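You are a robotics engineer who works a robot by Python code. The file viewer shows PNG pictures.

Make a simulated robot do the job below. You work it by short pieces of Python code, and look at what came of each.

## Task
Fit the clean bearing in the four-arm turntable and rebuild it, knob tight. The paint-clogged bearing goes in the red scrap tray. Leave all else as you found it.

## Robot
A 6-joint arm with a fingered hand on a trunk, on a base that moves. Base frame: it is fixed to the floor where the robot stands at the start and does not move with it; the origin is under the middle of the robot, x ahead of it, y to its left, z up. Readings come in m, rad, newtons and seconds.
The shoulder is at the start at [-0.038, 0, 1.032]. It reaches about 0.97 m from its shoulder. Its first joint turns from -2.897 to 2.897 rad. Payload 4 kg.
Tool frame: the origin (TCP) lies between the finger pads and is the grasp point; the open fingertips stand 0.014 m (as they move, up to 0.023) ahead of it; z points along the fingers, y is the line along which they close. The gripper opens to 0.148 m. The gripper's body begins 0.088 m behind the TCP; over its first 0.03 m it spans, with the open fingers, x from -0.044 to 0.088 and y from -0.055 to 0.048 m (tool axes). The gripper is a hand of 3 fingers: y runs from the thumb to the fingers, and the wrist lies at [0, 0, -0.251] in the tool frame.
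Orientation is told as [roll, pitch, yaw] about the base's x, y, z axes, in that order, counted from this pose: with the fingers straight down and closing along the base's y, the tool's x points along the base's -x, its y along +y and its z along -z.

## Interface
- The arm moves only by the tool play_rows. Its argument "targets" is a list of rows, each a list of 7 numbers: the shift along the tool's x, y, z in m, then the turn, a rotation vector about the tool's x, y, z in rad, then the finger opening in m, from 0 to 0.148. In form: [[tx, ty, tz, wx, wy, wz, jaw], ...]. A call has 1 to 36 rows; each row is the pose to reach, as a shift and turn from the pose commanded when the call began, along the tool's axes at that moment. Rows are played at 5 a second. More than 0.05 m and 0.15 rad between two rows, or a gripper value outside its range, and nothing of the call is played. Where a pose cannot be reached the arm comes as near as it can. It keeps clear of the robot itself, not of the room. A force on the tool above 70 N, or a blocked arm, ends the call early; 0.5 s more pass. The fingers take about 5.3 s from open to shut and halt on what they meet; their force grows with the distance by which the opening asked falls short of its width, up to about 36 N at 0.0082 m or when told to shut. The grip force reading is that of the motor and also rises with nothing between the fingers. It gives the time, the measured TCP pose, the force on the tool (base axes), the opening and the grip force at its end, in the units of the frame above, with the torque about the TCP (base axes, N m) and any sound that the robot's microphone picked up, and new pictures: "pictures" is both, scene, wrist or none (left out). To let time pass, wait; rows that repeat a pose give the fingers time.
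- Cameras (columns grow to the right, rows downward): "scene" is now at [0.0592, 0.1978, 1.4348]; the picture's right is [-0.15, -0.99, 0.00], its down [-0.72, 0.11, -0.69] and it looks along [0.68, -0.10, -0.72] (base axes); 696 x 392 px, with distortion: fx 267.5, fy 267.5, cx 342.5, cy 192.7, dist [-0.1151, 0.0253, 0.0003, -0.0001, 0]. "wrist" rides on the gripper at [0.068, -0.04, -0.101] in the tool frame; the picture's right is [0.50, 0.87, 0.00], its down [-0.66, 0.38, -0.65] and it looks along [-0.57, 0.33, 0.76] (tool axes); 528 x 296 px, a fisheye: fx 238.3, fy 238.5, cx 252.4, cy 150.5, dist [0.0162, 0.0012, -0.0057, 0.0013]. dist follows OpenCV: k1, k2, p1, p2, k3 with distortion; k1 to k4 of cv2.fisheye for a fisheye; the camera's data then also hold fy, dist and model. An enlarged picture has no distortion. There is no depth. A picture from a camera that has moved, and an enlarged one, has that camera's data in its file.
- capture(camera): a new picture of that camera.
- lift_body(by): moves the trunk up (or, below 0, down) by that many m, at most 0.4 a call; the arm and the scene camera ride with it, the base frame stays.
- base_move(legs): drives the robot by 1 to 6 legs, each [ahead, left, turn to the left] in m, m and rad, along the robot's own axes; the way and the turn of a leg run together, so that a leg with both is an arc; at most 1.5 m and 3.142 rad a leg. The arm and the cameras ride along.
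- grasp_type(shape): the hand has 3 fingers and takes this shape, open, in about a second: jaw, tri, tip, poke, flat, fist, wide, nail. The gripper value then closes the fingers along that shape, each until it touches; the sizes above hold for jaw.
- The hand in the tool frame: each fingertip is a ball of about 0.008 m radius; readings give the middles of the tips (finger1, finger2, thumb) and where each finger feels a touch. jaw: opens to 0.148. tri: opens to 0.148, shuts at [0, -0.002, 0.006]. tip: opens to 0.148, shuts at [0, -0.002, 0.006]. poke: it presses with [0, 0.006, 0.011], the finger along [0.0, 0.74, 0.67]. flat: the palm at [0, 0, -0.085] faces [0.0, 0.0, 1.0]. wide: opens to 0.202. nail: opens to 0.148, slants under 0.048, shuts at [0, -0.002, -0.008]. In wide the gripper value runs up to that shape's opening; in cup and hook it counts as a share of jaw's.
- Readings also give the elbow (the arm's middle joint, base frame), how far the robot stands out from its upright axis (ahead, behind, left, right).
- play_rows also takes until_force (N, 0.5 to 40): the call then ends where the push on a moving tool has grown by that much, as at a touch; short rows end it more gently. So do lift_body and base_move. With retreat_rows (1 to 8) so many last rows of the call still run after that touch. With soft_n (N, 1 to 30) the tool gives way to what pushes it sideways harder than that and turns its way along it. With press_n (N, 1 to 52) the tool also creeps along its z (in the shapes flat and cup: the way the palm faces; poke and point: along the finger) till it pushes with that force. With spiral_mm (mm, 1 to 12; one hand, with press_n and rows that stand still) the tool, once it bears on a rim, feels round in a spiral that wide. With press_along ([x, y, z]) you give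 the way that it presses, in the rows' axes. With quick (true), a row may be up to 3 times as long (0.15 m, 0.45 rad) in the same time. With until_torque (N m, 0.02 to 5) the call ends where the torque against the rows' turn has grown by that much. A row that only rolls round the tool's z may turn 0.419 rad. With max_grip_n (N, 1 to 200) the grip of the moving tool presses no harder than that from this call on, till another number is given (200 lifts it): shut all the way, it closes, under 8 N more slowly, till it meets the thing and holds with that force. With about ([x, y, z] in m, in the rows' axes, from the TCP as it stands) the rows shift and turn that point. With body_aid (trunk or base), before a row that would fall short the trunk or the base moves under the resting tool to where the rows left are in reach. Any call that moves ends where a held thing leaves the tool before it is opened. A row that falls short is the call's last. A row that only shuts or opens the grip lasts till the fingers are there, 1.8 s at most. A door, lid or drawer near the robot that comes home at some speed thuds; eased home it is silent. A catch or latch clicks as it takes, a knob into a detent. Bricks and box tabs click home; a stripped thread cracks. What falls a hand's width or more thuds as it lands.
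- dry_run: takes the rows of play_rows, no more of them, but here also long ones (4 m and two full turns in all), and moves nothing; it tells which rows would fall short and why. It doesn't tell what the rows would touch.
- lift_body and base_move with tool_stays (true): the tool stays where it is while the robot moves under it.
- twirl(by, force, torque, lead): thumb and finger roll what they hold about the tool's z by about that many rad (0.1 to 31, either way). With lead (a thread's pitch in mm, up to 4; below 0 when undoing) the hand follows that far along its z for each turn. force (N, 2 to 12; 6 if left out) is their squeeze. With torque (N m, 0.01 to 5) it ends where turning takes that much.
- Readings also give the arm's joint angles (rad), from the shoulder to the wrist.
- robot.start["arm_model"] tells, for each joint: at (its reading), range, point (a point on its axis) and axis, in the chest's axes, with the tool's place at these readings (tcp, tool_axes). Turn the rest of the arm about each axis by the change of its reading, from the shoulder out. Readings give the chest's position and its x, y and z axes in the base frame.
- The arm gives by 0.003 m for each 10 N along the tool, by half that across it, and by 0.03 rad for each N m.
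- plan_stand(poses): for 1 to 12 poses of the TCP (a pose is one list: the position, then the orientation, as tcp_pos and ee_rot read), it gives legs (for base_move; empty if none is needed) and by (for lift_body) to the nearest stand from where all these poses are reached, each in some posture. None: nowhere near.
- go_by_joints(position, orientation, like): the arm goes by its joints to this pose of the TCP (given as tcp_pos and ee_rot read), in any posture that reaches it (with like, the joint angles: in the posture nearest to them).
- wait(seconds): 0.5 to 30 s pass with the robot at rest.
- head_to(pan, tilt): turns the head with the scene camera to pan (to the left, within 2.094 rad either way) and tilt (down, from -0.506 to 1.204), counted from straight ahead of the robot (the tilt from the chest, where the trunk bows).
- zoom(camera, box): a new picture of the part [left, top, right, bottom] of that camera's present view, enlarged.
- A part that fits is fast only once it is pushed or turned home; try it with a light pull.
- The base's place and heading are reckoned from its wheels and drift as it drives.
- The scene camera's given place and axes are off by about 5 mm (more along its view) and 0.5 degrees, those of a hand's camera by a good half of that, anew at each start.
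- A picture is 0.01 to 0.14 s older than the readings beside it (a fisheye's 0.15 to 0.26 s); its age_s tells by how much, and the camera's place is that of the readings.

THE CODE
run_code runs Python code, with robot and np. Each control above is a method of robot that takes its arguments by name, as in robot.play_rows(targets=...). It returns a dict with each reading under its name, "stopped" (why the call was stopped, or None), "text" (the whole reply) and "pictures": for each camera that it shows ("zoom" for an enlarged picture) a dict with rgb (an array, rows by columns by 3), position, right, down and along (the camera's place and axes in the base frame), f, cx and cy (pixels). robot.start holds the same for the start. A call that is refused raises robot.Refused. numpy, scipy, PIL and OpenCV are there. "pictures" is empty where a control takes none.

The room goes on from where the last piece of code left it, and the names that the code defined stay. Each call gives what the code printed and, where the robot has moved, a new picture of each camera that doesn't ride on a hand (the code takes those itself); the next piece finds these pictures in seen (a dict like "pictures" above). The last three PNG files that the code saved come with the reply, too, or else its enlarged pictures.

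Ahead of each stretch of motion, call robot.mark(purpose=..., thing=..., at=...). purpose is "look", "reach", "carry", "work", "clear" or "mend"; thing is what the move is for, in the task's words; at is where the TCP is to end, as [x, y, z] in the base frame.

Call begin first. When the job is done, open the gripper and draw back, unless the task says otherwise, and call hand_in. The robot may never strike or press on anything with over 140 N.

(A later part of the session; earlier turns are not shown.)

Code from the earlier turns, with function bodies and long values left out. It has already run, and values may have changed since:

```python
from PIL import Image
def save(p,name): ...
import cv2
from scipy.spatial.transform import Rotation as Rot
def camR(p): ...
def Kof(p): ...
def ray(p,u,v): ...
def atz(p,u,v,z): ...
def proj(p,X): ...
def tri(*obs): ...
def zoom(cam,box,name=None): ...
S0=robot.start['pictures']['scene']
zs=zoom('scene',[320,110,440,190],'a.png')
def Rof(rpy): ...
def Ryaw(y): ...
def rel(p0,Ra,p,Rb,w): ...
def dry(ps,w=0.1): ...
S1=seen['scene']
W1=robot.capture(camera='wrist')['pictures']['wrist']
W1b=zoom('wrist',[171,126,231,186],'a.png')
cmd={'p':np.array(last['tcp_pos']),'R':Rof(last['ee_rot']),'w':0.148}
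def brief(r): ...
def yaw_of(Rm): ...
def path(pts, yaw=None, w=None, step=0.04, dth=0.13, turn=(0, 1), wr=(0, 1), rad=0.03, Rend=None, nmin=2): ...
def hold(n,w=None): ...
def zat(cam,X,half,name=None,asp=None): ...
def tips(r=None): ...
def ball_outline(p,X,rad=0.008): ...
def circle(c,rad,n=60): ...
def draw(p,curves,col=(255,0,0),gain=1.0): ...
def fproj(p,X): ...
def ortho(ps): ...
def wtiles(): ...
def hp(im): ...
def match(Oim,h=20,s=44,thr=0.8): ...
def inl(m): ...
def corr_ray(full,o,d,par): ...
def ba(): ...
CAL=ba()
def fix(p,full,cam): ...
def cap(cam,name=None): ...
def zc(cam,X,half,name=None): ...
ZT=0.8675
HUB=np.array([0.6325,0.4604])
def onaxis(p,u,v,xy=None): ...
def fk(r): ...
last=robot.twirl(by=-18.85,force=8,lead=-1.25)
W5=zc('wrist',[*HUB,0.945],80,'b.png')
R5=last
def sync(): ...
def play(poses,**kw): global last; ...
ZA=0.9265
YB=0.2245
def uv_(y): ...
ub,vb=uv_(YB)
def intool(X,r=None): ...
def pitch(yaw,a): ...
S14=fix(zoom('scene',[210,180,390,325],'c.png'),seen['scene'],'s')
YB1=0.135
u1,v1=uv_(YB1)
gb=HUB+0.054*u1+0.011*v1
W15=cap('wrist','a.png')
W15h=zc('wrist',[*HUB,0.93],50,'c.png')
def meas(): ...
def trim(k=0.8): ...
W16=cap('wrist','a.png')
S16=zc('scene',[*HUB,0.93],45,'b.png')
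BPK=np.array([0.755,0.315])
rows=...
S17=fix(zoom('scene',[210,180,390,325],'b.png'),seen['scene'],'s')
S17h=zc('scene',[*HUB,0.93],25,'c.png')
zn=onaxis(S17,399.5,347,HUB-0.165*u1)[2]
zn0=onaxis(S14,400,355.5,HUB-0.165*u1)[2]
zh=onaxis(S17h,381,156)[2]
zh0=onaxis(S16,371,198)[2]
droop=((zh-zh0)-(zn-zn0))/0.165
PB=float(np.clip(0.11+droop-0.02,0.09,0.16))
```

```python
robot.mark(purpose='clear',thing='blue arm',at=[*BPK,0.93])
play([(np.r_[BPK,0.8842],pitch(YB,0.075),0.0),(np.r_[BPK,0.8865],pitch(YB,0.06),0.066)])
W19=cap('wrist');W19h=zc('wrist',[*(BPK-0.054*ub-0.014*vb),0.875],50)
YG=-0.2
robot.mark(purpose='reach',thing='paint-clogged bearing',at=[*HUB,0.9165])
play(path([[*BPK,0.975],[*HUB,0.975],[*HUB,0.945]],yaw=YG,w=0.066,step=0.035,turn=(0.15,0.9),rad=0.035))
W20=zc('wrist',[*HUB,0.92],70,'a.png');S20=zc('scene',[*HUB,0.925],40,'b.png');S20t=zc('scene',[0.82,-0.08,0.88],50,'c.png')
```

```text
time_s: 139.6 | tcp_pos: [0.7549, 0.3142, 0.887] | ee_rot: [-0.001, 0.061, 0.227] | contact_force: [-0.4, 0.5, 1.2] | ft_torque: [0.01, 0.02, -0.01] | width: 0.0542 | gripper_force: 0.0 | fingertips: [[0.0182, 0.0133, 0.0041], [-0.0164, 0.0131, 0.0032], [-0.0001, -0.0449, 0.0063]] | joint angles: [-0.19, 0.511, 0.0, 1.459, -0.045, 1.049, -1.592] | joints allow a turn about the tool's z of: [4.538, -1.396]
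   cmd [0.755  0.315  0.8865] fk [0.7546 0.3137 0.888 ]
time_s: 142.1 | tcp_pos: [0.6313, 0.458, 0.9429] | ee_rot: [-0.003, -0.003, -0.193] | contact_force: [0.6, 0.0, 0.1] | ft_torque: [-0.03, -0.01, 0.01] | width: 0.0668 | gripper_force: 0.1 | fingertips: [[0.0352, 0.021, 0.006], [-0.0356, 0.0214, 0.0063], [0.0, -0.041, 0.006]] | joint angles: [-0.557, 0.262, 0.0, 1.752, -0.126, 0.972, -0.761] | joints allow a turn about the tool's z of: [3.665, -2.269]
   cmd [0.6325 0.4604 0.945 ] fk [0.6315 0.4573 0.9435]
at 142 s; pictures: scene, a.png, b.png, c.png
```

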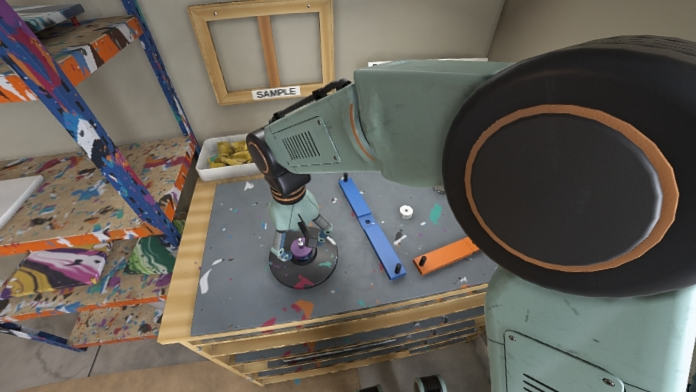

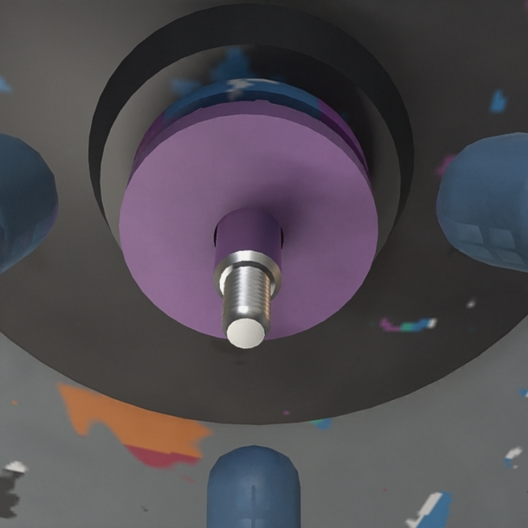

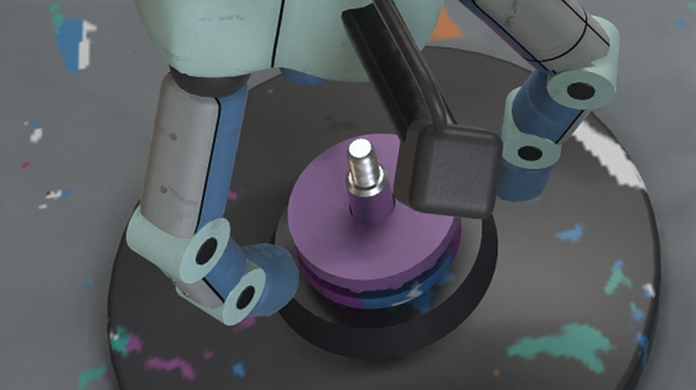

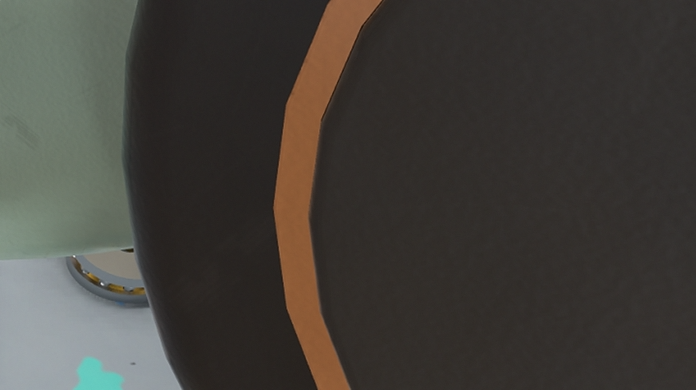

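```python
print(tri((W20,245.5,332),(S20,360,149)),tri((W20,249,238),(S20,372,203)),onaxis(S20,372,203),onaxis(W20,249,238))
trim(0.7)
play(path([[*HUB,0.9165]],step=0.009,w=0.062),until_force=4)
if not last['stopped']:
    play(hold(3,0.0),max_grip_n=10)
W21=zc('wrist',[*HUB,0.915],90,'a.png');S21=zc('scene',[*HUB,0.925],40,'b.png');W21f=cap('wrist')
```

```text
(array([0.6387, 0.4615, 0.93  ]), [0.00029769748745213923, 0.00029769748745226196]) (array([0.6317, 0.4599, 0.9116]), [0.0009164320989440253, 0.0009164320989440577]) [0.6325 0.4604 0.9118] [0.6327 0.4599 0.9084]
time_s: 143.6 | tcp_pos: [0.6327, 0.4609, 0.9175] | ee_rot: [-0.004, -0.003, -0.202] | contact_force: [0.2, -0.7, -0.3] | ft_torque: [0.0, 0.01, -0.05] | width: 0.0637 | gripper_force: 0.0 | fingertips: [[0.0342, 0.0194, 0.0048], [-0.0345, 0.0198, 0.0053], [0.0002, -0.0387, 0.006]] | joint angles: [-0.553, 0.3, 0.0, 1.773, -0.129, 0.913, -0.747] | joints allow a turn about the tool's z of: [3.665, -2.269]
   cmd [0.6325 0.4604 0.9165] fk [0.6327 0.4593 0.9183]
time_s: 145.5 | tcp_pos: [0.6328, 0.461, 0.9174] | ee_rot: [-0.004, -0.003, -0.202] | contact_force: [0.0, -0.1, 0.0] | mean force: [0.15, -0.09, 0.11] | ft_torque: [0.01, -0.01, 0.01] | width: 0.0453 | gripper_force: 9.7 | fingertips: [[0.0233, 0.0127, 0.0043], [-0.0249, 0.015, 0.0048], [0.0008, -0.0309, 0.0047]] | touch: [[0.0175, 0.011, 0.0045], [-0.0213, 0.0103, 0.0053], [0.0011, -0.026, 0.005]] | joint angles: [-0.553, 0.3, 0.0, 1.773, -0.129, 0.913, -0.747] | joints allow a turn about the tool's z of: [3.665, -2.269]
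   cmd [0.6325 0.4604 0.9165] fk [0.6327 0.4593 0.9183]
at 146 s; pictures: scene, a.png, b.png
```

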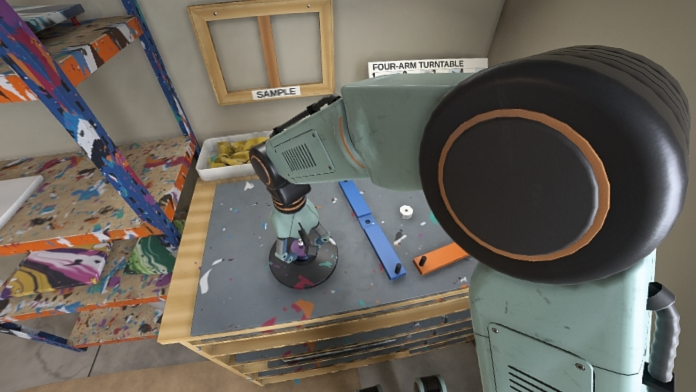

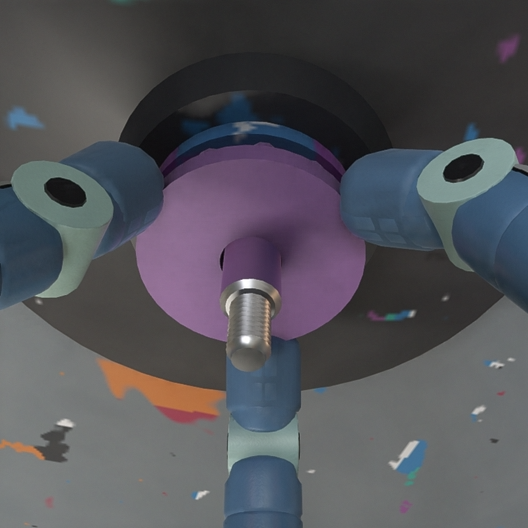

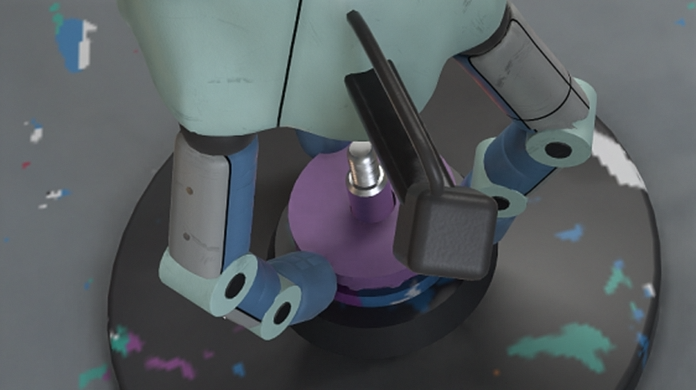

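```python
def circ3(P):
    P=np.array(P)[:,:2];A=np.c_[2*P,np.ones(len(P))];s=np.linalg.lstsq(A,(P**2).sum(1),rcond=None)[0];return s[:2],np.sqrt(s[2]+s[0]**2+s[1]**2)
def attool(p,u,v,z,r=None):
    r=r or last;o,d=ray(p,u,v);Rm=Rof(r['ee_rot']);o=(o-np.array(r['tcp_pos']))@Rm;d=d@Rm;return o+d*(z-o[2])/d[2]
print(circ3(last['fingertips']),circ3(last['touch']))
rim=[(250,158.5),(136,250),(365,255),(200,333),(300,334),(190,172),(310,172)]
Image.fromarray(cv2.resize(draw(W21,[atz(W21,*uv,0.91) for uv in rim],gain=1.5)[90:390,100:400],(900,900),interpolation=cv2.INTER_CUBIC)).save('a.png')
for z in (0.0,0.002,0.004,0.006,0.008): print(z,circ3([attool(W21,*uv,z) for uv in rim]))
print('knob',circ3(R5['fingertips']),circ3(R5['touch']))
oc5=[(257,209),(332,227),(367,284),(344,343),(279,368),(208,354),(169,304),(190,240)]
for z in (0.0,0.002,0.004): print(z,circ3([attool(W5,*uv,z,R5) for uv in oc5],))
print('scene: boss top / bearing bottom',onaxis(S20,385,308,HUB-0.0237*np.array([0.99,0.137])),onaxis(S20,380,280,HUB-0.0237*np.array([0.99,0.137])),np.linalg.norm(atz(S20,288,212,0.912)-atz(S20,372,203,0.912)))
```

```text
(array([-0.0016, -0.0021]), np.float64(0.028919950441861617)) (array([-0.0017, -0.0026]), np.float64(0.02352055253685464))
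0.0 (array([ 0.0024, -0.0027]), np.float64(0.022704195278772286))
0.002 (array([ 0.001 , -0.0021]), np.float64(0.02315645531793012))
0.004 (array([-0.0003, -0.0014]), np.float64(0.023608715357087962))
0.006 (array([-0.0016, -0.0007]), np.float64(0.024060975396245805))
0.008 (array([-0.003, -0.   ]), np.float64(0.024513235435403652))
knob (array([-0.0002,  0.0005]), np.float64(0.021750258994974448)) (array([-0.0007, -0.0011]), np.float64(0.01650598947075181))
0.0 (array([0.0004, 0.0031]), np.float64(0.018060474940648354))
0.002 (array([-0.0009,  0.0039]), np.float64(0.018412792054727744))
0.004 (array([-0.0022,  0.0046]), np.float64(0.018765109168807078))
scene: boss top / bearing bottom [0.6086 0.4599 0.894 ] [0.6087 0.4595 0.9094] 0.023882324455892327
at 146 s; pictures: a.png
```

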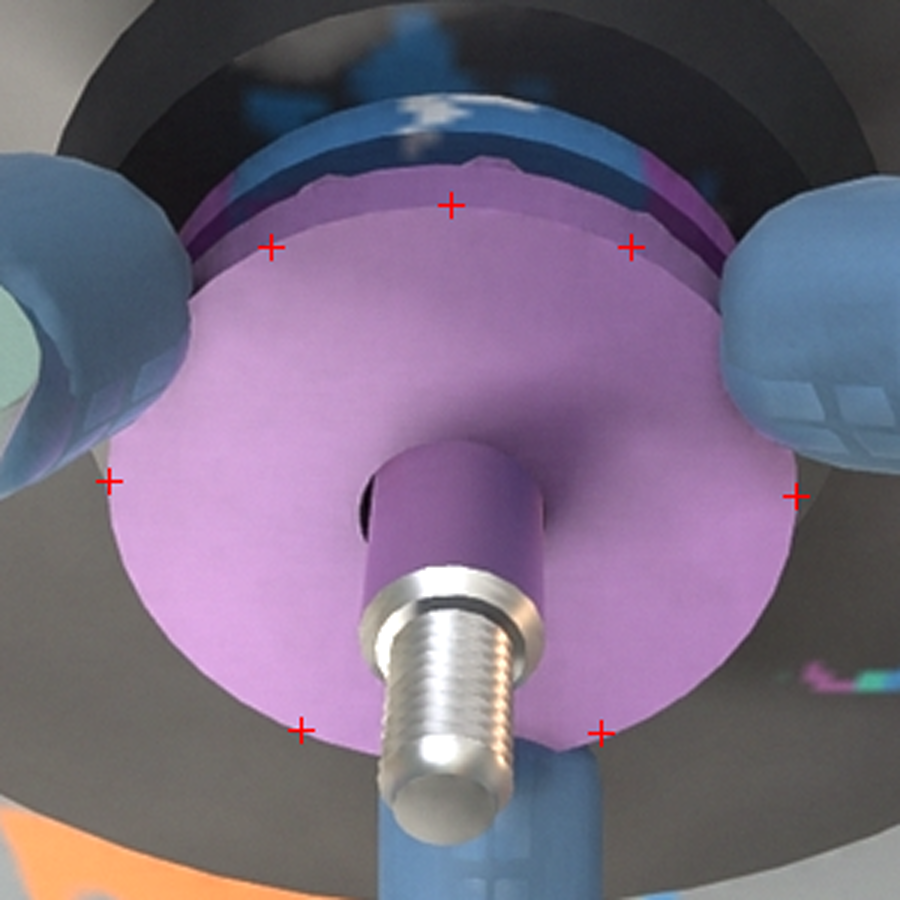

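```python
HB=HUB+np.array([0.0005,-0.0015])
robot.mark(purpose='mend',thing='paint-clogged bearing',at=[*HB,0.912])
play(hold(1,0.056)+[(np.r_[(HB+HUB)/2,0.914],cmd['R'],0.056),(np.r_[HB,0.912],cmd['R'],0.056)]+[(np.r_[HB,0.912],cmd['R'],0.0)]*3,max_grip_n=12)
CG=dict(p=cmd['p'].copy(),R=cmd['R'].copy(),r=last,W=zoom('wrist',[165,45,345,225],'c.png'),Wf=cap('wrist'))
print(circ3(last['fingertips']))
S1f=fix(S1,S1,'s');zsf=fix(zs,S0,'s')
od=lambda P: P@Rot.from_rotvec([0,0,CAL[15]]).as_matrix().T+[CAL[13],CAL[14],0]
for zr in (0.895,0.90): print('tray',[od(atz(zsf,*uv,zr)) for uv in [(306,87),(470,69),(521,151),(343,175)]])
print([od(atz(zsf,*uv,ZT)) for uv in [(345,202),(513,183)]])
if last['gripper_force']>8:
    robot.mark(purpose='carry',thing='paint-clogged bearing',at=[0.82,-0.10,0.895])
    play(path([[*HB,0.972]],step=0.005),until_force=8)
W22=cap('wrist','a.png');S22=zc('scene',[*HUB,0.935],40,'b.png')
CG2=dict(p=cmd['p'].copy(),r=last,W=zoom('wrist',[165,25,345,205],'c.png'),Wf=W22,S=S22)
```

```text
time_s: 148.5 | tcp_pos: [0.6327, 0.4606, 0.9142] | ee_rot: [-0.004, -0.003, -0.202] | contact_force: [-0.1, 0.0, 0.4] | mean force: [0.42, 0.12, 0.22] | ft_torque: [-0.05, -0.06, 0.02] | width: 0.0441 | gripper_force: 12.1 | fingertips: [[0.0245, 0.0138, 0.0046], [-0.0245, 0.0148, 0.0061], [-0.0002, -0.0291, 0.0049]] | touch: [[0.0183, 0.0126, 0.0047], [-0.0209, 0.0118, 0.0057], [0.0007, -0.0241, 0.0049]] | joint angles: [-0.552, 0.305, 0.0, 1.777, -0.131, 0.904, -0.749] | joints allow a turn about the tool's z of: [3.665, -2.269]
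   cmd [0.633  0.4589 0.912 ] fk [0.6328 0.4588 0.9146]
(array([-0.0003, -0.0005]), np.float64(0.028619312551314818))
tray [array([ 0.8706, -0.0334,  0.895 ]), array([ 0.8756, -0.1643,  0.895 ]), array([ 0.7664, -0.1672,  0.895 ]), array([ 0.7582, -0.0345,  0.895 ])]
tray [array([ 0.8631, -0.0313,  0.9   ]), array([ 0.868, -0.161,  0.9  ]), array([ 0.7599, -0.1639,  0.9   ]), array([ 0.7517, -0.0324,  0.9   ])]
[array([ 0.7624, -0.0398,  0.8675]), array([ 0.7656, -0.1665,  0.8675])]
time_s: 151.9 | tcp_pos: [0.6323, 0.4608, 0.9753] | ee_rot: [-0.004, -0.003, -0.202] | contact_force: [-0.4, -0.5, -1.5] | ft_torque: [0.0, 0.03, 0.01] | width: 0.0446 | gripper_force: 12.2 | fingertips: [[0.0245, 0.0138, 0.0046], [-0.0245, 0.0148, 0.0061], [-0.0002, -0.0291, 0.0049]] | touch: [[0.0192, 0.0123, 0.0045], [-0.0216, 0.0115, 0.0052], [0.0006, -0.0237, 0.0045]] | joint angles: [-0.565, 0.23, 0.0, 1.7, -0.119, 1.056, -0.756] | joints allow a turn about the tool's z of: [3.665, -2.094]
   cmd [0.633  0.4589 0.972 ] fk [0.6329 0.4594 0.9758]
at 152 s; pictures: scene, a.png, b.png, c.png
```

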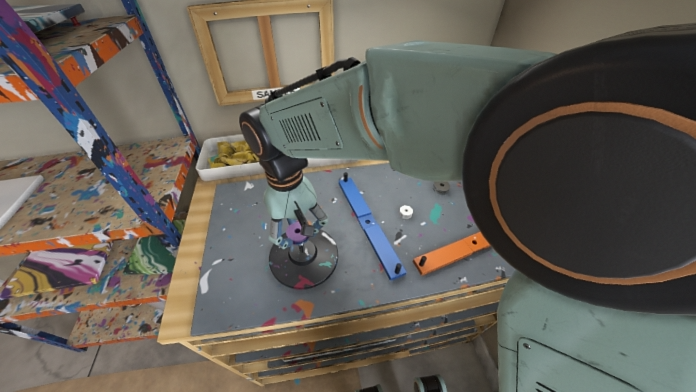

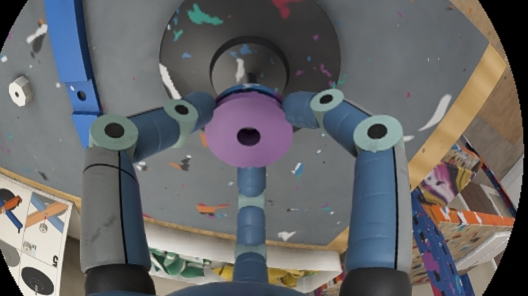

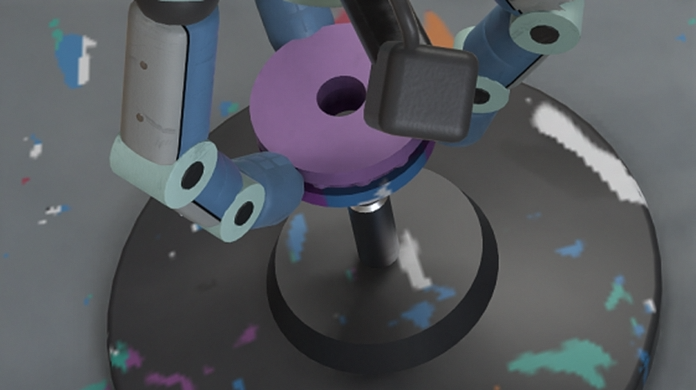

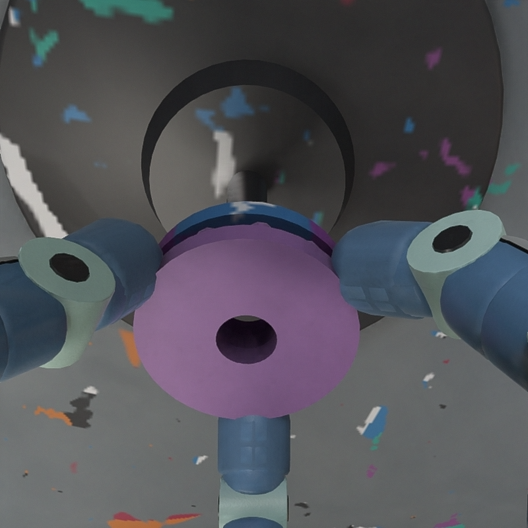

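```python
trim(0.6)
TP=np.array([0.804,-0.0995])
print(robot.dry_run(targets=[rel(cmd['p'],cmd['R'],[*TP,0.955],Ryaw(-0.48),0.0)])['text'])
play(path([[0.645,0.42,0.978],[0.80,-0.086,0.962],[*TP,0.925]],yaw=-0.48,step=0.042,rad=0.03))
W23=cap('wrist','a.png');S23=zc('scene',[0.815,-0.10,0.90],42,'b.png');W23z=zc('wrist',[0.815,-0.10,0.89],125,'c.png')
```

```text
every row is in reach
fingertips at the last pose, as now bent (base frame): [[0.789, -0.076, 0.95], [0.833, -0.098, 0.949], [0.791, -0.125, 0.95]]
time_s: 155.8 | tcp_pos: [0.806, -0.0981, 0.9256] | ee_rot: [-0.001, -0.003, -0.479] | contact_force: [-1.0, 0.7, -0.8] | ft_torque: [0.03, 0.02, -0.02] | width: 0.0449 | gripper_force: 11.5 | fingertips: [[0.0245, 0.0138, 0.0046], [-0.0242, 0.016, 0.0052], [-0.0002, -0.0291, 0.0049]] | touch: [[0.0187, 0.0125, 0.0051], [-0.02, 0.0118, 0.0047], [0.0006, -0.0235, 0.0053]] | joint angles: [0.501, 0.834, 0.0, 0.757, 0.087, 1.384, -1.606] | joints allow a turn about the tool's z of: [4.538, -1.396]
   cmd [ 0.804  -0.0995  0.925 ] fk [ 0.8056 -0.0996  0.9269]
at 156 s; pictures: scene, a.png, b.png, c.png
```

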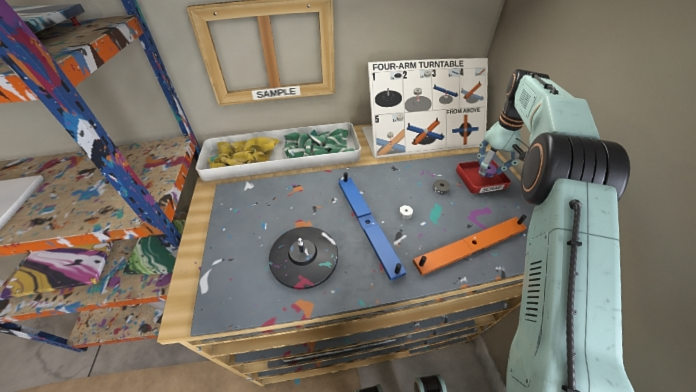

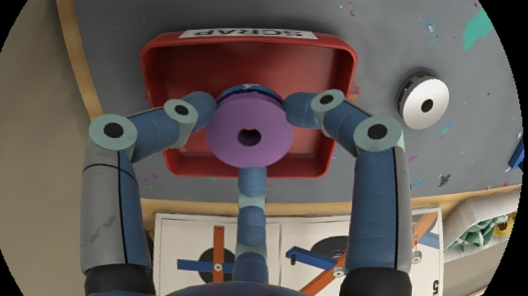

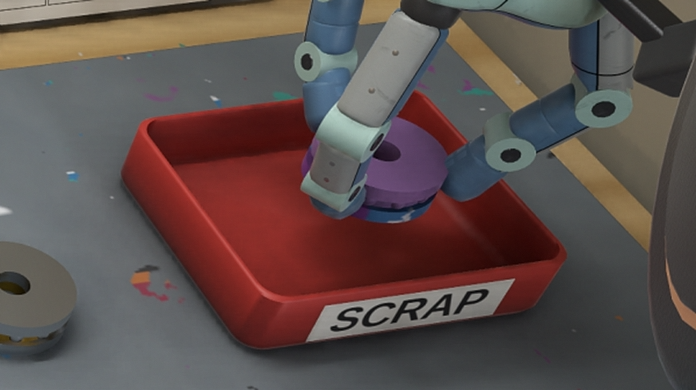

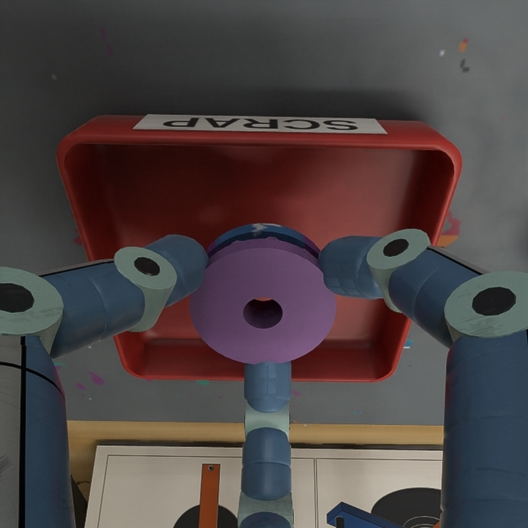

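```python
print(tri((W23z,386,133),(S23,324,306)))
zr=0.897
fr=atz(W23z,260,143,zr);bk=atz(W23z,320,377,zr);lf=atz(W23z,444,200,zr);rt=atz(W23z,76,200,zr)
print(fr,bk,lf,rt)
Wcb=zc('wrist',[0.796,0.046,0.884],40,'c.png')
trim(0.6)
play(path([[*TP,0.900]],step=0.01))
play(path([[*TP,0.884]],step=0.004),until_force=3)
W24=cap('wrist','a.png');S24=zc('scene',[0.815,-0.10,0.90],42,'b.png')
```

```text
(array([ 0.7585, -0.0615,  0.8912]), [0.0007136794712515211, 0.0007136794712518198])
[ 0.7613 -0.1017  0.897 ] [ 0.8656 -0.0689  0.897 ] [ 0.7761 -0.0388  0.897 ] [ 0.7825 -0.164   0.897 ]
time_s: 156.9 | tcp_pos: [0.8034, -0.0992, 0.8991] | ee_rot: [-0.003, -0.003, -0.479] | contact_force: [-0.3, 0.7, -1.0] | ft_torque: [-0.02, 0.03, 0.04] | width: 0.0449 | gripper_force: 11.9 | fingertips: [[0.0245, 0.0138, 0.0046], [-0.0242, 0.016, 0.0052], [-0.0002, -0.0291, 0.0049]] | touch: [[0.0186, 0.012, 0.0049], [-0.0196, 0.0115, 0.0049], [0.0003, -0.0236, 0.0038]] | joint angles: [0.499, 0.841, 0.0, 0.82, 0.089, 1.312, -1.613] | joints allow a turn about the tool's z of: [4.538, -1.396]
   cmd [ 0.804  -0.0995  0.9   ] fk [ 0.8044 -0.0998  0.9003]
time_s: 158.4 | tcp_pos: [0.8027, -0.1015, 0.8894] | ee_rot: [-0.003, -0.003, -0.479] | contact_force: [0.0, -0.3, -2.2] | ft_torque: [0.01, 0.0, -0.01] | width: 0.045 | gripper_force: 12.1 | fingertips: [[0.0245, 0.0138, 0.0046], [-0.0254, 0.0149, 0.0049], [-0.0002, -0.0291, 0.0049]] | touch: [[0.0192, 0.0127, 0.0049], [-0.0198, 0.0124, 0.0053], [0.0008, -0.0242, 0.0049]] | joint angles: [0.501, 0.846, 0.0, 0.838, 0.089, 1.29, -1.614] | joints allow a turn about the tool's z of: [4.538, -1.396] | stopped in row 5: the force on the tool changed by as much as was asked; the commanded pose now lies on the row's line, as far along as the tool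 got
   cmd [ 0.804  -0.0995  0.8902] fk [ 0.8026 -0.1015  0.8909]
at 158 s; pictures: scene, c.png, a.png, b.png
```

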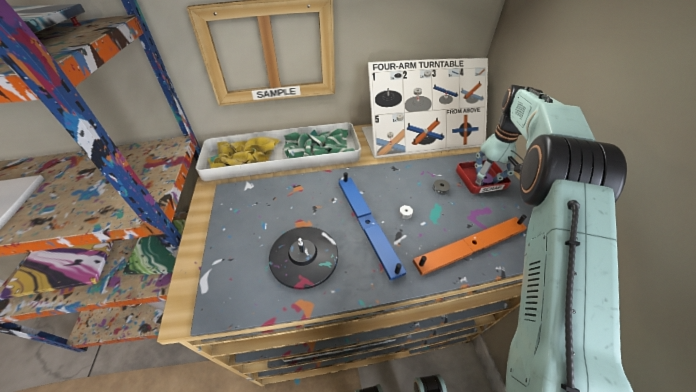

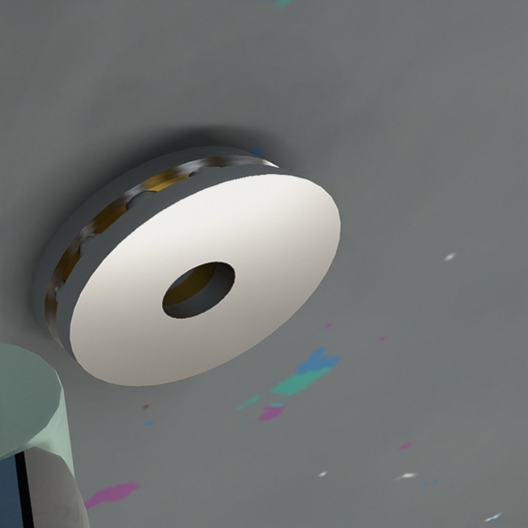

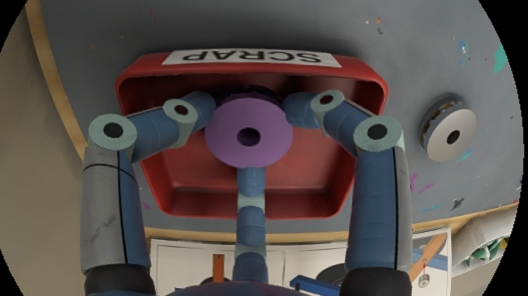

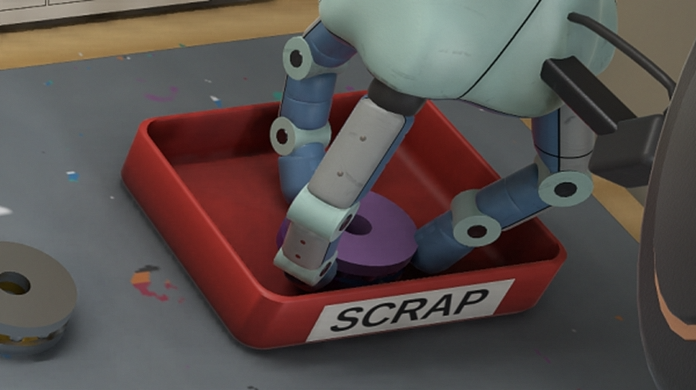

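```python
print(tri((Wcb,199,290),(S23,12,283)),tri((Wcb,199,290),(fix(W1b,W1,'w'),272.5,285)))
robot.mark(purpose='clear',thing='paint-clogged bearing',at=[*TP,0.935])
play(hold(2,0.054))
CB=np.array([0.7964,0.0461])
robot.mark(purpose='reach',thing='clean bearing',at=[*CB,0.8865])
play(path([[*TP,0.945],[*CB,0.945],[*CB,0.912]],w=0.066,step=0.03,wr=(0.2,0.7),rad=0.025))
W25=zc('wrist',[*CB,0.884],70,'a.png');S25=zc('scene',[0.80,-0.03,0.89],55,'b.png')
```

```text
(array([0.7964, 0.046 , 0.8827]), [0.0005582489718997574, 0.0005582489718996234]) (array([0.7963, 0.0459, 0.8833]), [0.000810007378536356, 0.0008100073785364845])
time_s: 159.7 | tcp_pos: [0.8027, -0.1015, 0.8893] | ee_rot: [-0.003, -0.003, -0.479] | contact_force: [0.1, -0.3, -1.4] | mean force: [0.17, 0.1, 0.01] | ft_torque: [-0.03, 0.02, 0.0] | width: 0.0545 | gripper_force: 0.0 | fingertips: [[0.0302, 0.0171, 0.0051], [-0.0298, 0.0182, 0.0061], [0.0007, -0.0346, 0.0054]] | joint angles: [0.501, 0.846, 0.0, 0.838, 0.089, 1.29, -1.614] | joints allow a turn about the tool's z of: [4.538, -1.396]
   cmd [ 0.804  -0.0995  0.8902] fk [ 0.8026 -0.1015  0.891 ]
time_s: 162.0 | tcp_pos: [0.7944, 0.0474, 0.912] | ee_rot: [-0.003, -0.003, -0.479] | contact_force: [0.2, -0.2, 0.1] | ft_torque: [0.0, 0.02, -0.01] | width: 0.0665 | gripper_force: 0.1 | fingertips: [[0.0351, 0.0199, 0.006], [-0.0353, 0.0201, 0.0062], [0.0, -0.0403, 0.0053]] | joint angles: [0.288, 0.595, 0.0, 1.23, 0.054, 1.134, -1.401] | joints allow a turn about the tool's z of: [4.363, -1.571]
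   cmd [0.7964 0.0461 0.912 ] fk [0.7958 0.0461 0.913 ]
at 162 s; pictures: scene, a.png, b.png
```

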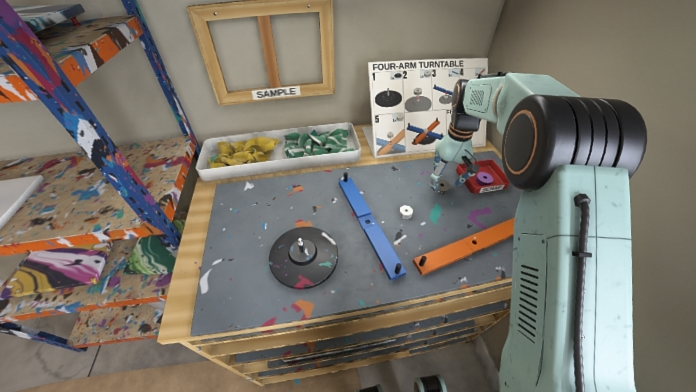

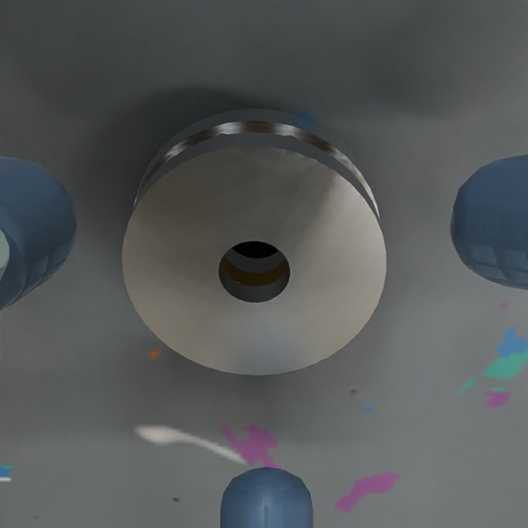

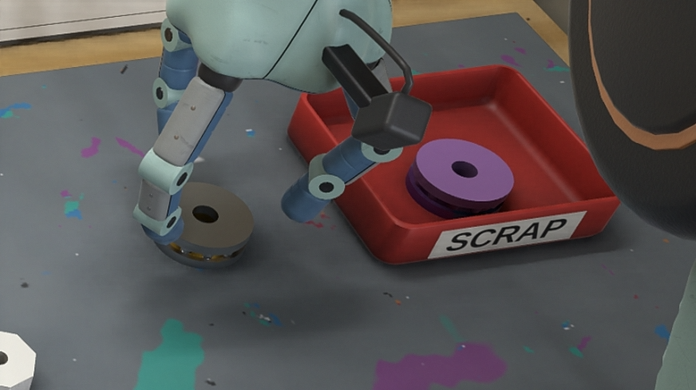

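```python
print(atz(W25,254,271,0.8835),intool(atz(W25,254,271,0.8835)))
play(path([[*CB,0.886]],step=0.009,w=0.060),until_force=4)
play(hold(3,0.0),max_grip_n=12)
print(circ3(last['fingertips']),circ3(last['touch']))
NG=dict(r=last,W=zoom('wrist',[165,25,345,205],'c.png'),Wf=cap('wrist'))
if last['gripper_force']>8 and 0.04<last['width']<0.05:
    robot.mark(purpose='carry',thing='clean bearing',at=[*HUB,0.914])
    c=circ3(last['fingertips'])[0];off=(Ryaw(YB)@np.r_[c,0])[:2]
    HS_=np.array([0.6327,0.4600])
    play(path([[*CB,0.975],[*(HS_-off),0.98],[*(HS_-off),0.966]],yaw=YB,step=0.04,turn=(0.15,0.9),rad=0.04))
W26=cap('wrist','a.png');S26=zc('scene',[*HUB,0.94],28,'b.png');W26z=fix(zoom('wrist',[165,25,345,205],'c.png'),W26['raw'][0],'w')
```

```text
[0.7964 0.0459 0.8835] [-0.0024 -0.0003  0.0285]
time_s: 163.4 | tcp_pos: [0.7951, 0.0438, 0.8858] | ee_rot: [-0.003, -0.003, -0.479] | contact_force: [-0.2, 0.2, 0.0] | ft_torque: [-0.01, 0.03, -0.03] | width: 0.0584 | gripper_force: 0.0 | fingertips: [[0.0333, 0.0188, 0.0061], [-0.0332, 0.0194, 0.0061], [-0.0004, -0.0383, 0.0063]] | joint angles: [0.288, 0.625, 0.0, 1.257, 0.056, 1.08, -1.407] | joints allow a turn about the tool's z of: [4.363, -1.571]
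   cmd [0.7964 0.0461 0.886 ] fk [0.795  0.045  0.8856]
time_s: 165.5 | tcp_pos: [0.7951, 0.0437, 0.8858] | ee_rot: [-0.003, -0.003, -0.479] | contact_force: [-0.5, 0.1, 0.7] | mean force: [-0.2, -0.19, 0.05] | ft_torque: [-0.05, -0.02, 0.02] | width: 0.04 | gripper_force: 8.5 | fingertips: [[0.0247, 0.0154, 0.0061], [-0.0252, 0.0156, 0.0062], [0.0, -0.0268, 0.0062]] | touch: [[0.02, 0.0124, 0.0066], [-0.0209, 0.0127, 0.0059], [-0.0002, -0.022, 0.006]] | joint angles: [0.288, 0.623, 0.0, 1.258, 0.056, 1.079, -1.407] | joints allow a turn about the tool's z of: [4.363, -1.571]
   cmd [0.7964 0.0461 0.886 ] fk [0.7951 0.0449 0.8865]
(array([-0.0003,  0.0017]), np.float64(0.028508872858999324)) (array([-0.0005,  0.0013]), np.float64(0.023328327239551312))
at 166 s; pictures: scene, a.png, b.png, c.png
```

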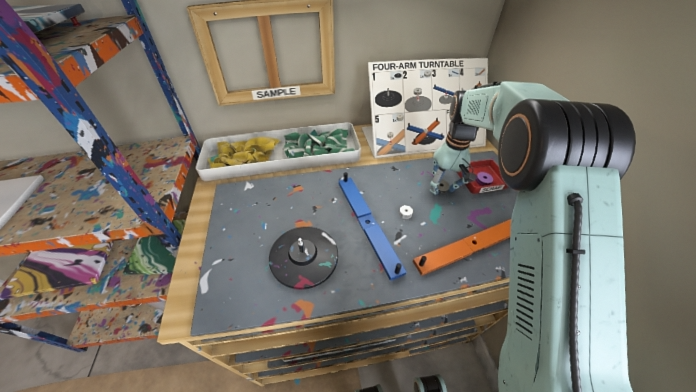

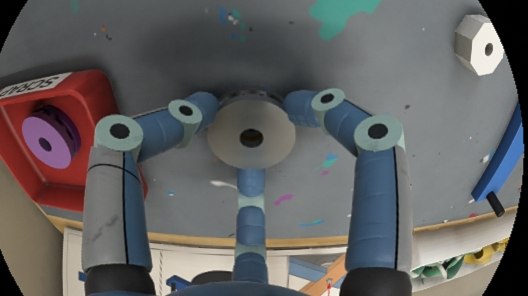

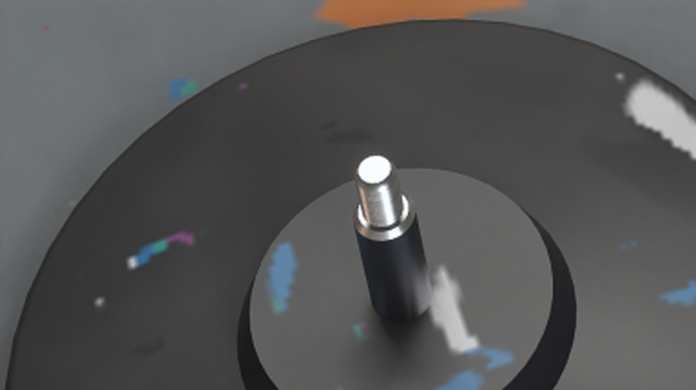

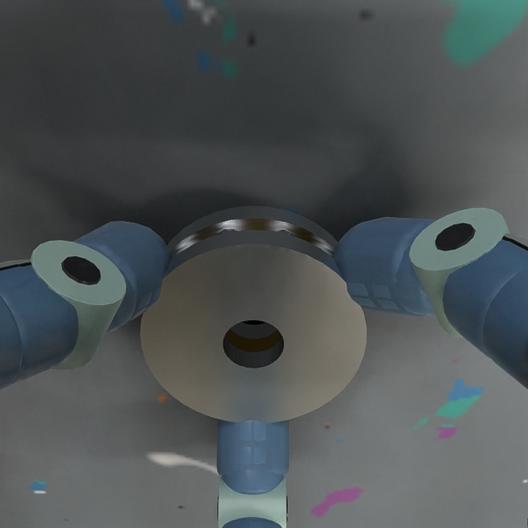

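```python
SP26=S26
robot.mark(purpose='carry',thing='clean bearing',at=[*HUB,0.914])
c=circ3(last['fingertips'])[0];off=(Ryaw(YB)@np.r_[c,0])[:2]
HS_=np.array([0.6327,0.4600]);trim(0.5)
play(path([[*CB,0.975],[*(HS_-off),0.98],[*(HS_-off),0.966]],yaw=YB,step=0.04,turn=(0.15,0.9),rad=0.04))
print(circ3(last['fingertips']),circ3(last['touch']))
W26=cap('wrist','a.png');S26=zc('scene',[*HUB,0.94],28,'b.png');W26z=fix(zoom('wrist',[165,25,345,205],'c.png'),W26['raw'][0],'w')
```

```text
time_s: 169.4 | tcp_pos: [0.6319, 0.4591, 0.9658] | ee_rot: [-0.001, 0.003, 0.22] | contact_force: [-0.8, 0.1, -1.6] | ft_torque: [0.01, 0.03, -0.05] | width: 0.04 | gripper_force: 12.1 | fingertips: [[0.0251, 0.0138, 0.0042], [-0.0252, 0.0156, 0.0062], [0.0, -0.0268, 0.0062]] | touch: [[0.0198, 0.0117, 0.0047], [-0.0209, 0.0119, 0.0061], [-0.0006, -0.0224, 0.0059]] | joint angles: [-0.557, 0.241, 0.0, 1.714, -0.112, 1.035, -1.187] | joints allow a turn about the tool's z of: [4.189, -1.745]
   cmd [0.6328 0.4583 0.966 ] fk [0.6324 0.4577 0.9656]
(array([-0.0005,  0.0016]), np.float64(0.02838467074434756)) (array([-0.0006,  0.0008]), np.float64(0.023154611911248135))
at 169 s; pictures: scene, a.png, b.png, c.png
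```

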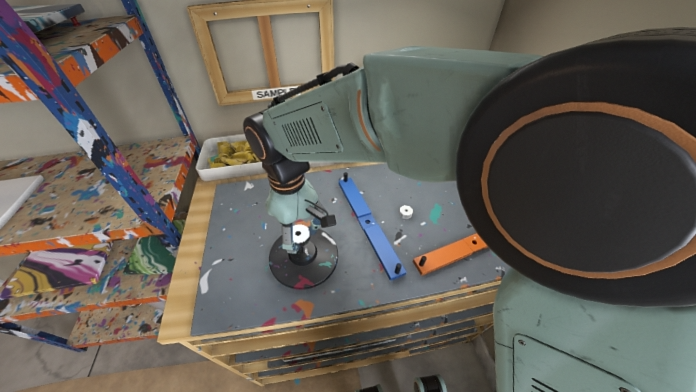

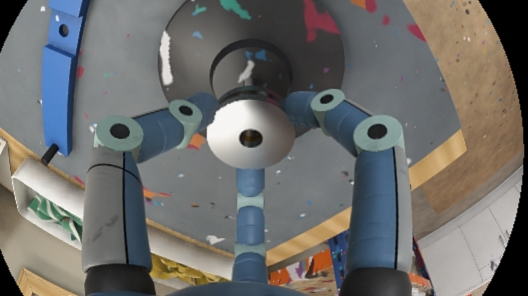

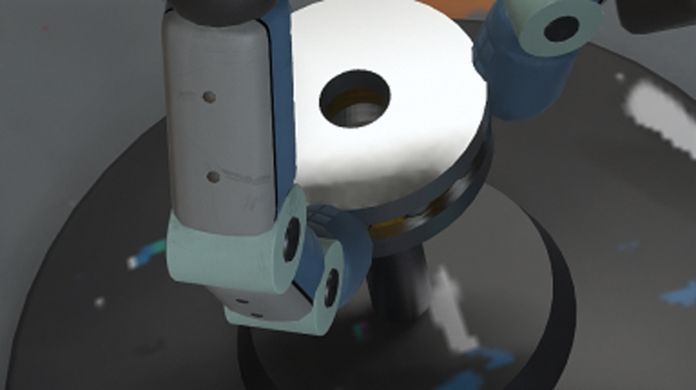

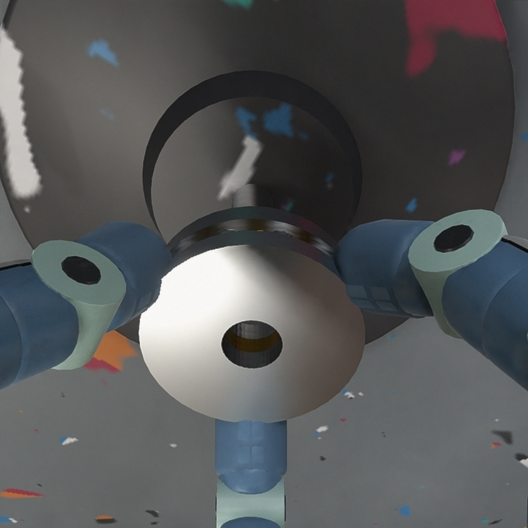

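```python
def lateral(p,uvA,uvB,zA):
    # horizontal offset of point A (at height zA) from the vertical plane through the camera and B
    A=atz(p,*uvA,zA);o,d=ray(p,*uvB);n=np.array([-d[1],d[0]]);n/=np.linalg.norm(n);return n,float((A[:2]-o[:2])@n)
n1,e1=lateral(S26,(354.5,98),(374,169),0.9635);n2,e2=lateral(W26z,(251.5,343.5),(252,175),0.9635)
E=np.linalg.solve(np.array([n1,n2]),[e1,e2]);print(n1,e1,n2,e2,E)
print(tri((S26,354.5,98),(W26z,251.5,343.5)),onaxis(S26,354.5,98),onaxis(SP26,374,169),atz(W26z,251.5,343.5,0.9635))
```

```text
[-0.1379  0.9904] 0.0007038663366633689 [-0.6663  0.7456] 0.00035551707842962474 [0.0003 0.0008]
(array([0.6333, 0.4614, 0.9632]), [0.00033846901833044246, 0.0003384690183302548]) [0.6324 0.4612 0.9639] [0.6325 0.4605 0.9404] [0.6335 0.4615 0.9635]
at 169 s; pictures: none, as the robot has not moved
```

```python
xy=cmd['p'][:2]-E*0.8
play(path([[*xy,0.958],[*xy,0.909]],step=0.005,rad=0.003),until_force=4)
S27=zc('scene',[*HUB,0.92],32,'a.png');W27=cap('wrist');W27z=fix(zoom('wrist',[165,25,345,205],'b.png'),W27['raw'][0],'w')
```

```text
time_s: 172.7 | tcp_pos: [0.6324, 0.4568, 0.913] | ee_rot: [-0.001, 0.002, 0.22] | contact_force: [0.8, 0.1, 0.7] | ft_torque: [-0.05, -0.04, 0.02] | width: 0.04 | gripper_force: 12.3 | fingertips: [[0.0251, 0.0138, 0.0042], [-0.0252, 0.0156, 0.0062], [0.0, -0.0268, 0.0062]] | touch: [[0.0201, 0.0122, 0.0049], [-0.0211, 0.0111, 0.0065], [0.0001, -0.0223, 0.0051]] | joint angles: [-0.543, 0.304, 0.0, 1.78, -0.12, 0.904, -1.183] | joints allow a turn about the tool's z of: [4.189, -1.745] | stopped in row 14: the force on the tool changed by as much as was asked; the commanded pose now lies on the row's line, as far along as the tool got
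   cmd [0.6325 0.4577 0.9134] fk [0.6327 0.4561 0.9137]
at 173 s; pictures: scene, a.png, b.png
```

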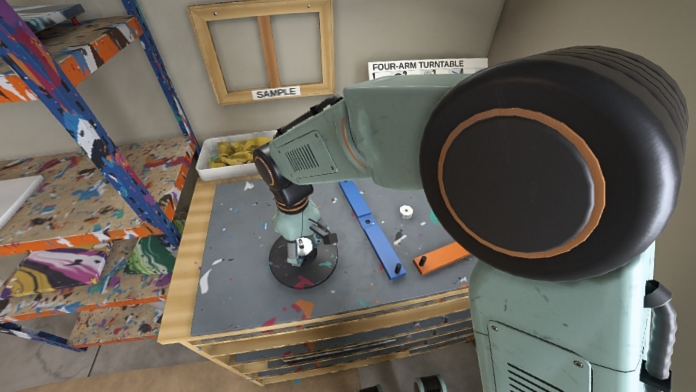

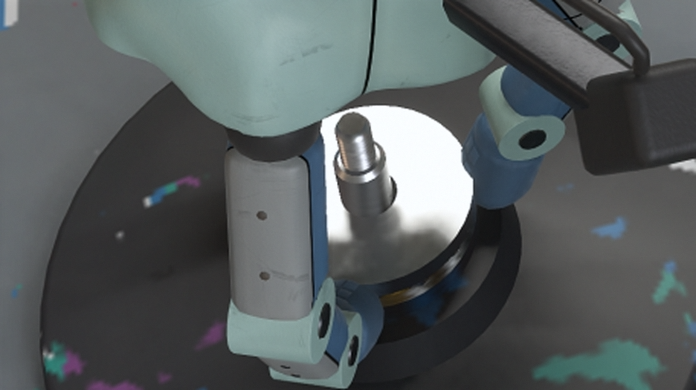

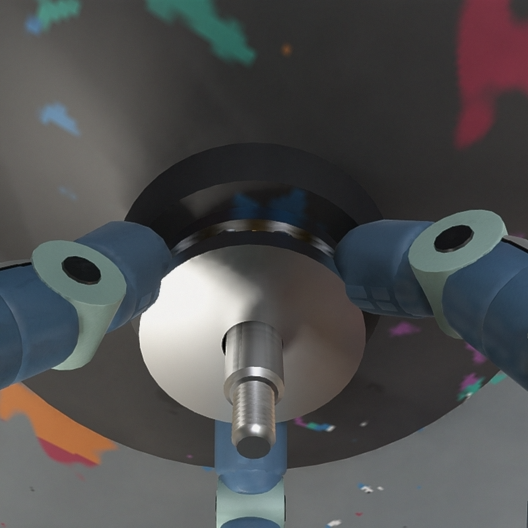

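```python
print(onaxis(S27,367,191))
S28=zc('scene',[0.68,0.285,0.88],95,'a.png');S28h=zc('scene',[0.705,0.29,0.875],22,'b.png')
```

```text
[0.6325 0.4603 0.9119]
at 173 s; pictures: a.png, b.png
```

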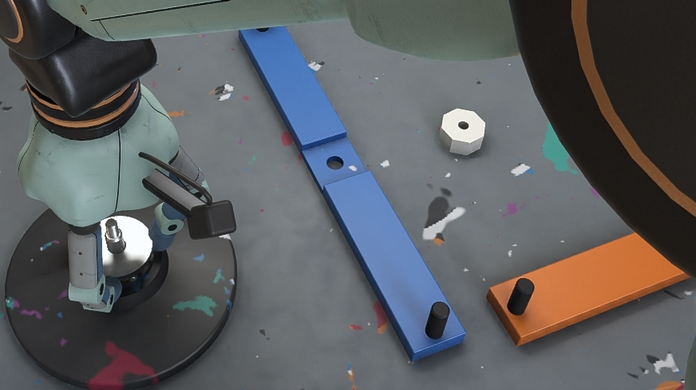

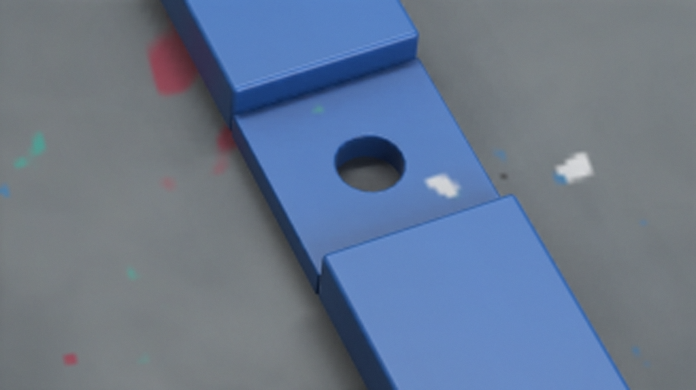

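```python
print('thick',atz(S28,466,335,0.881),[atz(S28,463,343,z) for z in (0.869,0.867)])
BH=atz(S28h,370,163.5,ZT+0.007)[:2];e1=atz(S28,413,352,ZT+.014);e2=atz(S28,240,32,ZT+.014);e3=atz(S28,466,335,ZT+.014);e4=atz(S28,287,28,ZT+.014)
YB2=float((np.arctan2(*(e2-e1)[1::-1])+np.arctan2(*(e4-e3)[1::-1]))/2);print(BH,YB2,(e1+e3)/2)
def ori(yaw,a=0,r=0): return pitch(yaw,a)@Rot.from_rotvec([r,0,0]).as_matrix()
u2,v2=uv_(YB2);gb2=BH+0.054*u2+0.0115*v2
robot.mark(purpose='clear',thing='clean bearing',at=[*HUB,0.975])
play(hold(2,0.060))
robot.mark(purpose='reach',thing='blue arm',at=[*gb2,0.884])
xy=cmd['p'][:2]
play(path([[*xy,0.985],[*gb2,0.965],[*gb2,0.905]],Rend=ori(YB2,0,0.04),w=0.068,step=0.035,turn=(0.2,0.85),rad=0.025))
W29=cap('wrist','a.png');S29=zc('scene',[0.69,0.37,0.89],75,'b.png');W29h=zc('wrist',[*BH,0.875],50,'c.png')
```

```text
thick [0.547  0.2347 0.881 ] [array([0.5472, 0.2347, 0.869 ]), array([0.5481, 0.234 , 0.867 ])]
[0.7057 0.2892] 0.21703089381539659 [0.5437 0.254  0.8815]
time_s: 174.0 | tcp_pos: [0.6323, 0.4568, 0.913] | ee_rot: [0.0, 0.003, 0.22] | contact_force: [-0.6, 0.3, 0.4] | mean force: [0.04, -0.05, 0.09] | ft_torque: [0.02, -0.01, -0.03] | width: 0.0611 | gripper_force: 0.1 | fingertips: [[0.0329, 0.0187, 0.0069], [-0.0332, 0.0191, 0.0056], [0.0, -0.0386, 0.0062]] | joint angles: [-0.543, 0.304, 0.0, 1.78, -0.119, 0.904, -1.185] | joints allow a turn about the tool's z of: [4.189, -1.745]
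   cmd [0.6325 0.4577 0.9134] fk [0.6326 0.4563 0.9138]
time_s: 176.6 | tcp_pos: [0.7545, 0.3119, 0.9054] | ee_rot: [-0.04, 0.0, 0.213] | contact_force: [-0.4, 0.0, 0.0] | ft_torque: [0.0, 0.03, 0.02] | width: 0.0673 | gripper_force: 0.0 | fingertips: [[0.0356, 0.0197, 0.006], [-0.0361, 0.0205, 0.0059], [0.0001, -0.041, 0.0051]] | joint angles: [-0.204, 0.449, 0.0, 1.517, -0.093, 0.991, -1.538] | joints allow a turn about the tool's z of: [4.538, -1.396]
   cmd [0.756  0.3121 0.905 ] fk [0.7549 0.3114 0.9054]
at 177 s; pictures: scene, a.png, b.png, c.png
```

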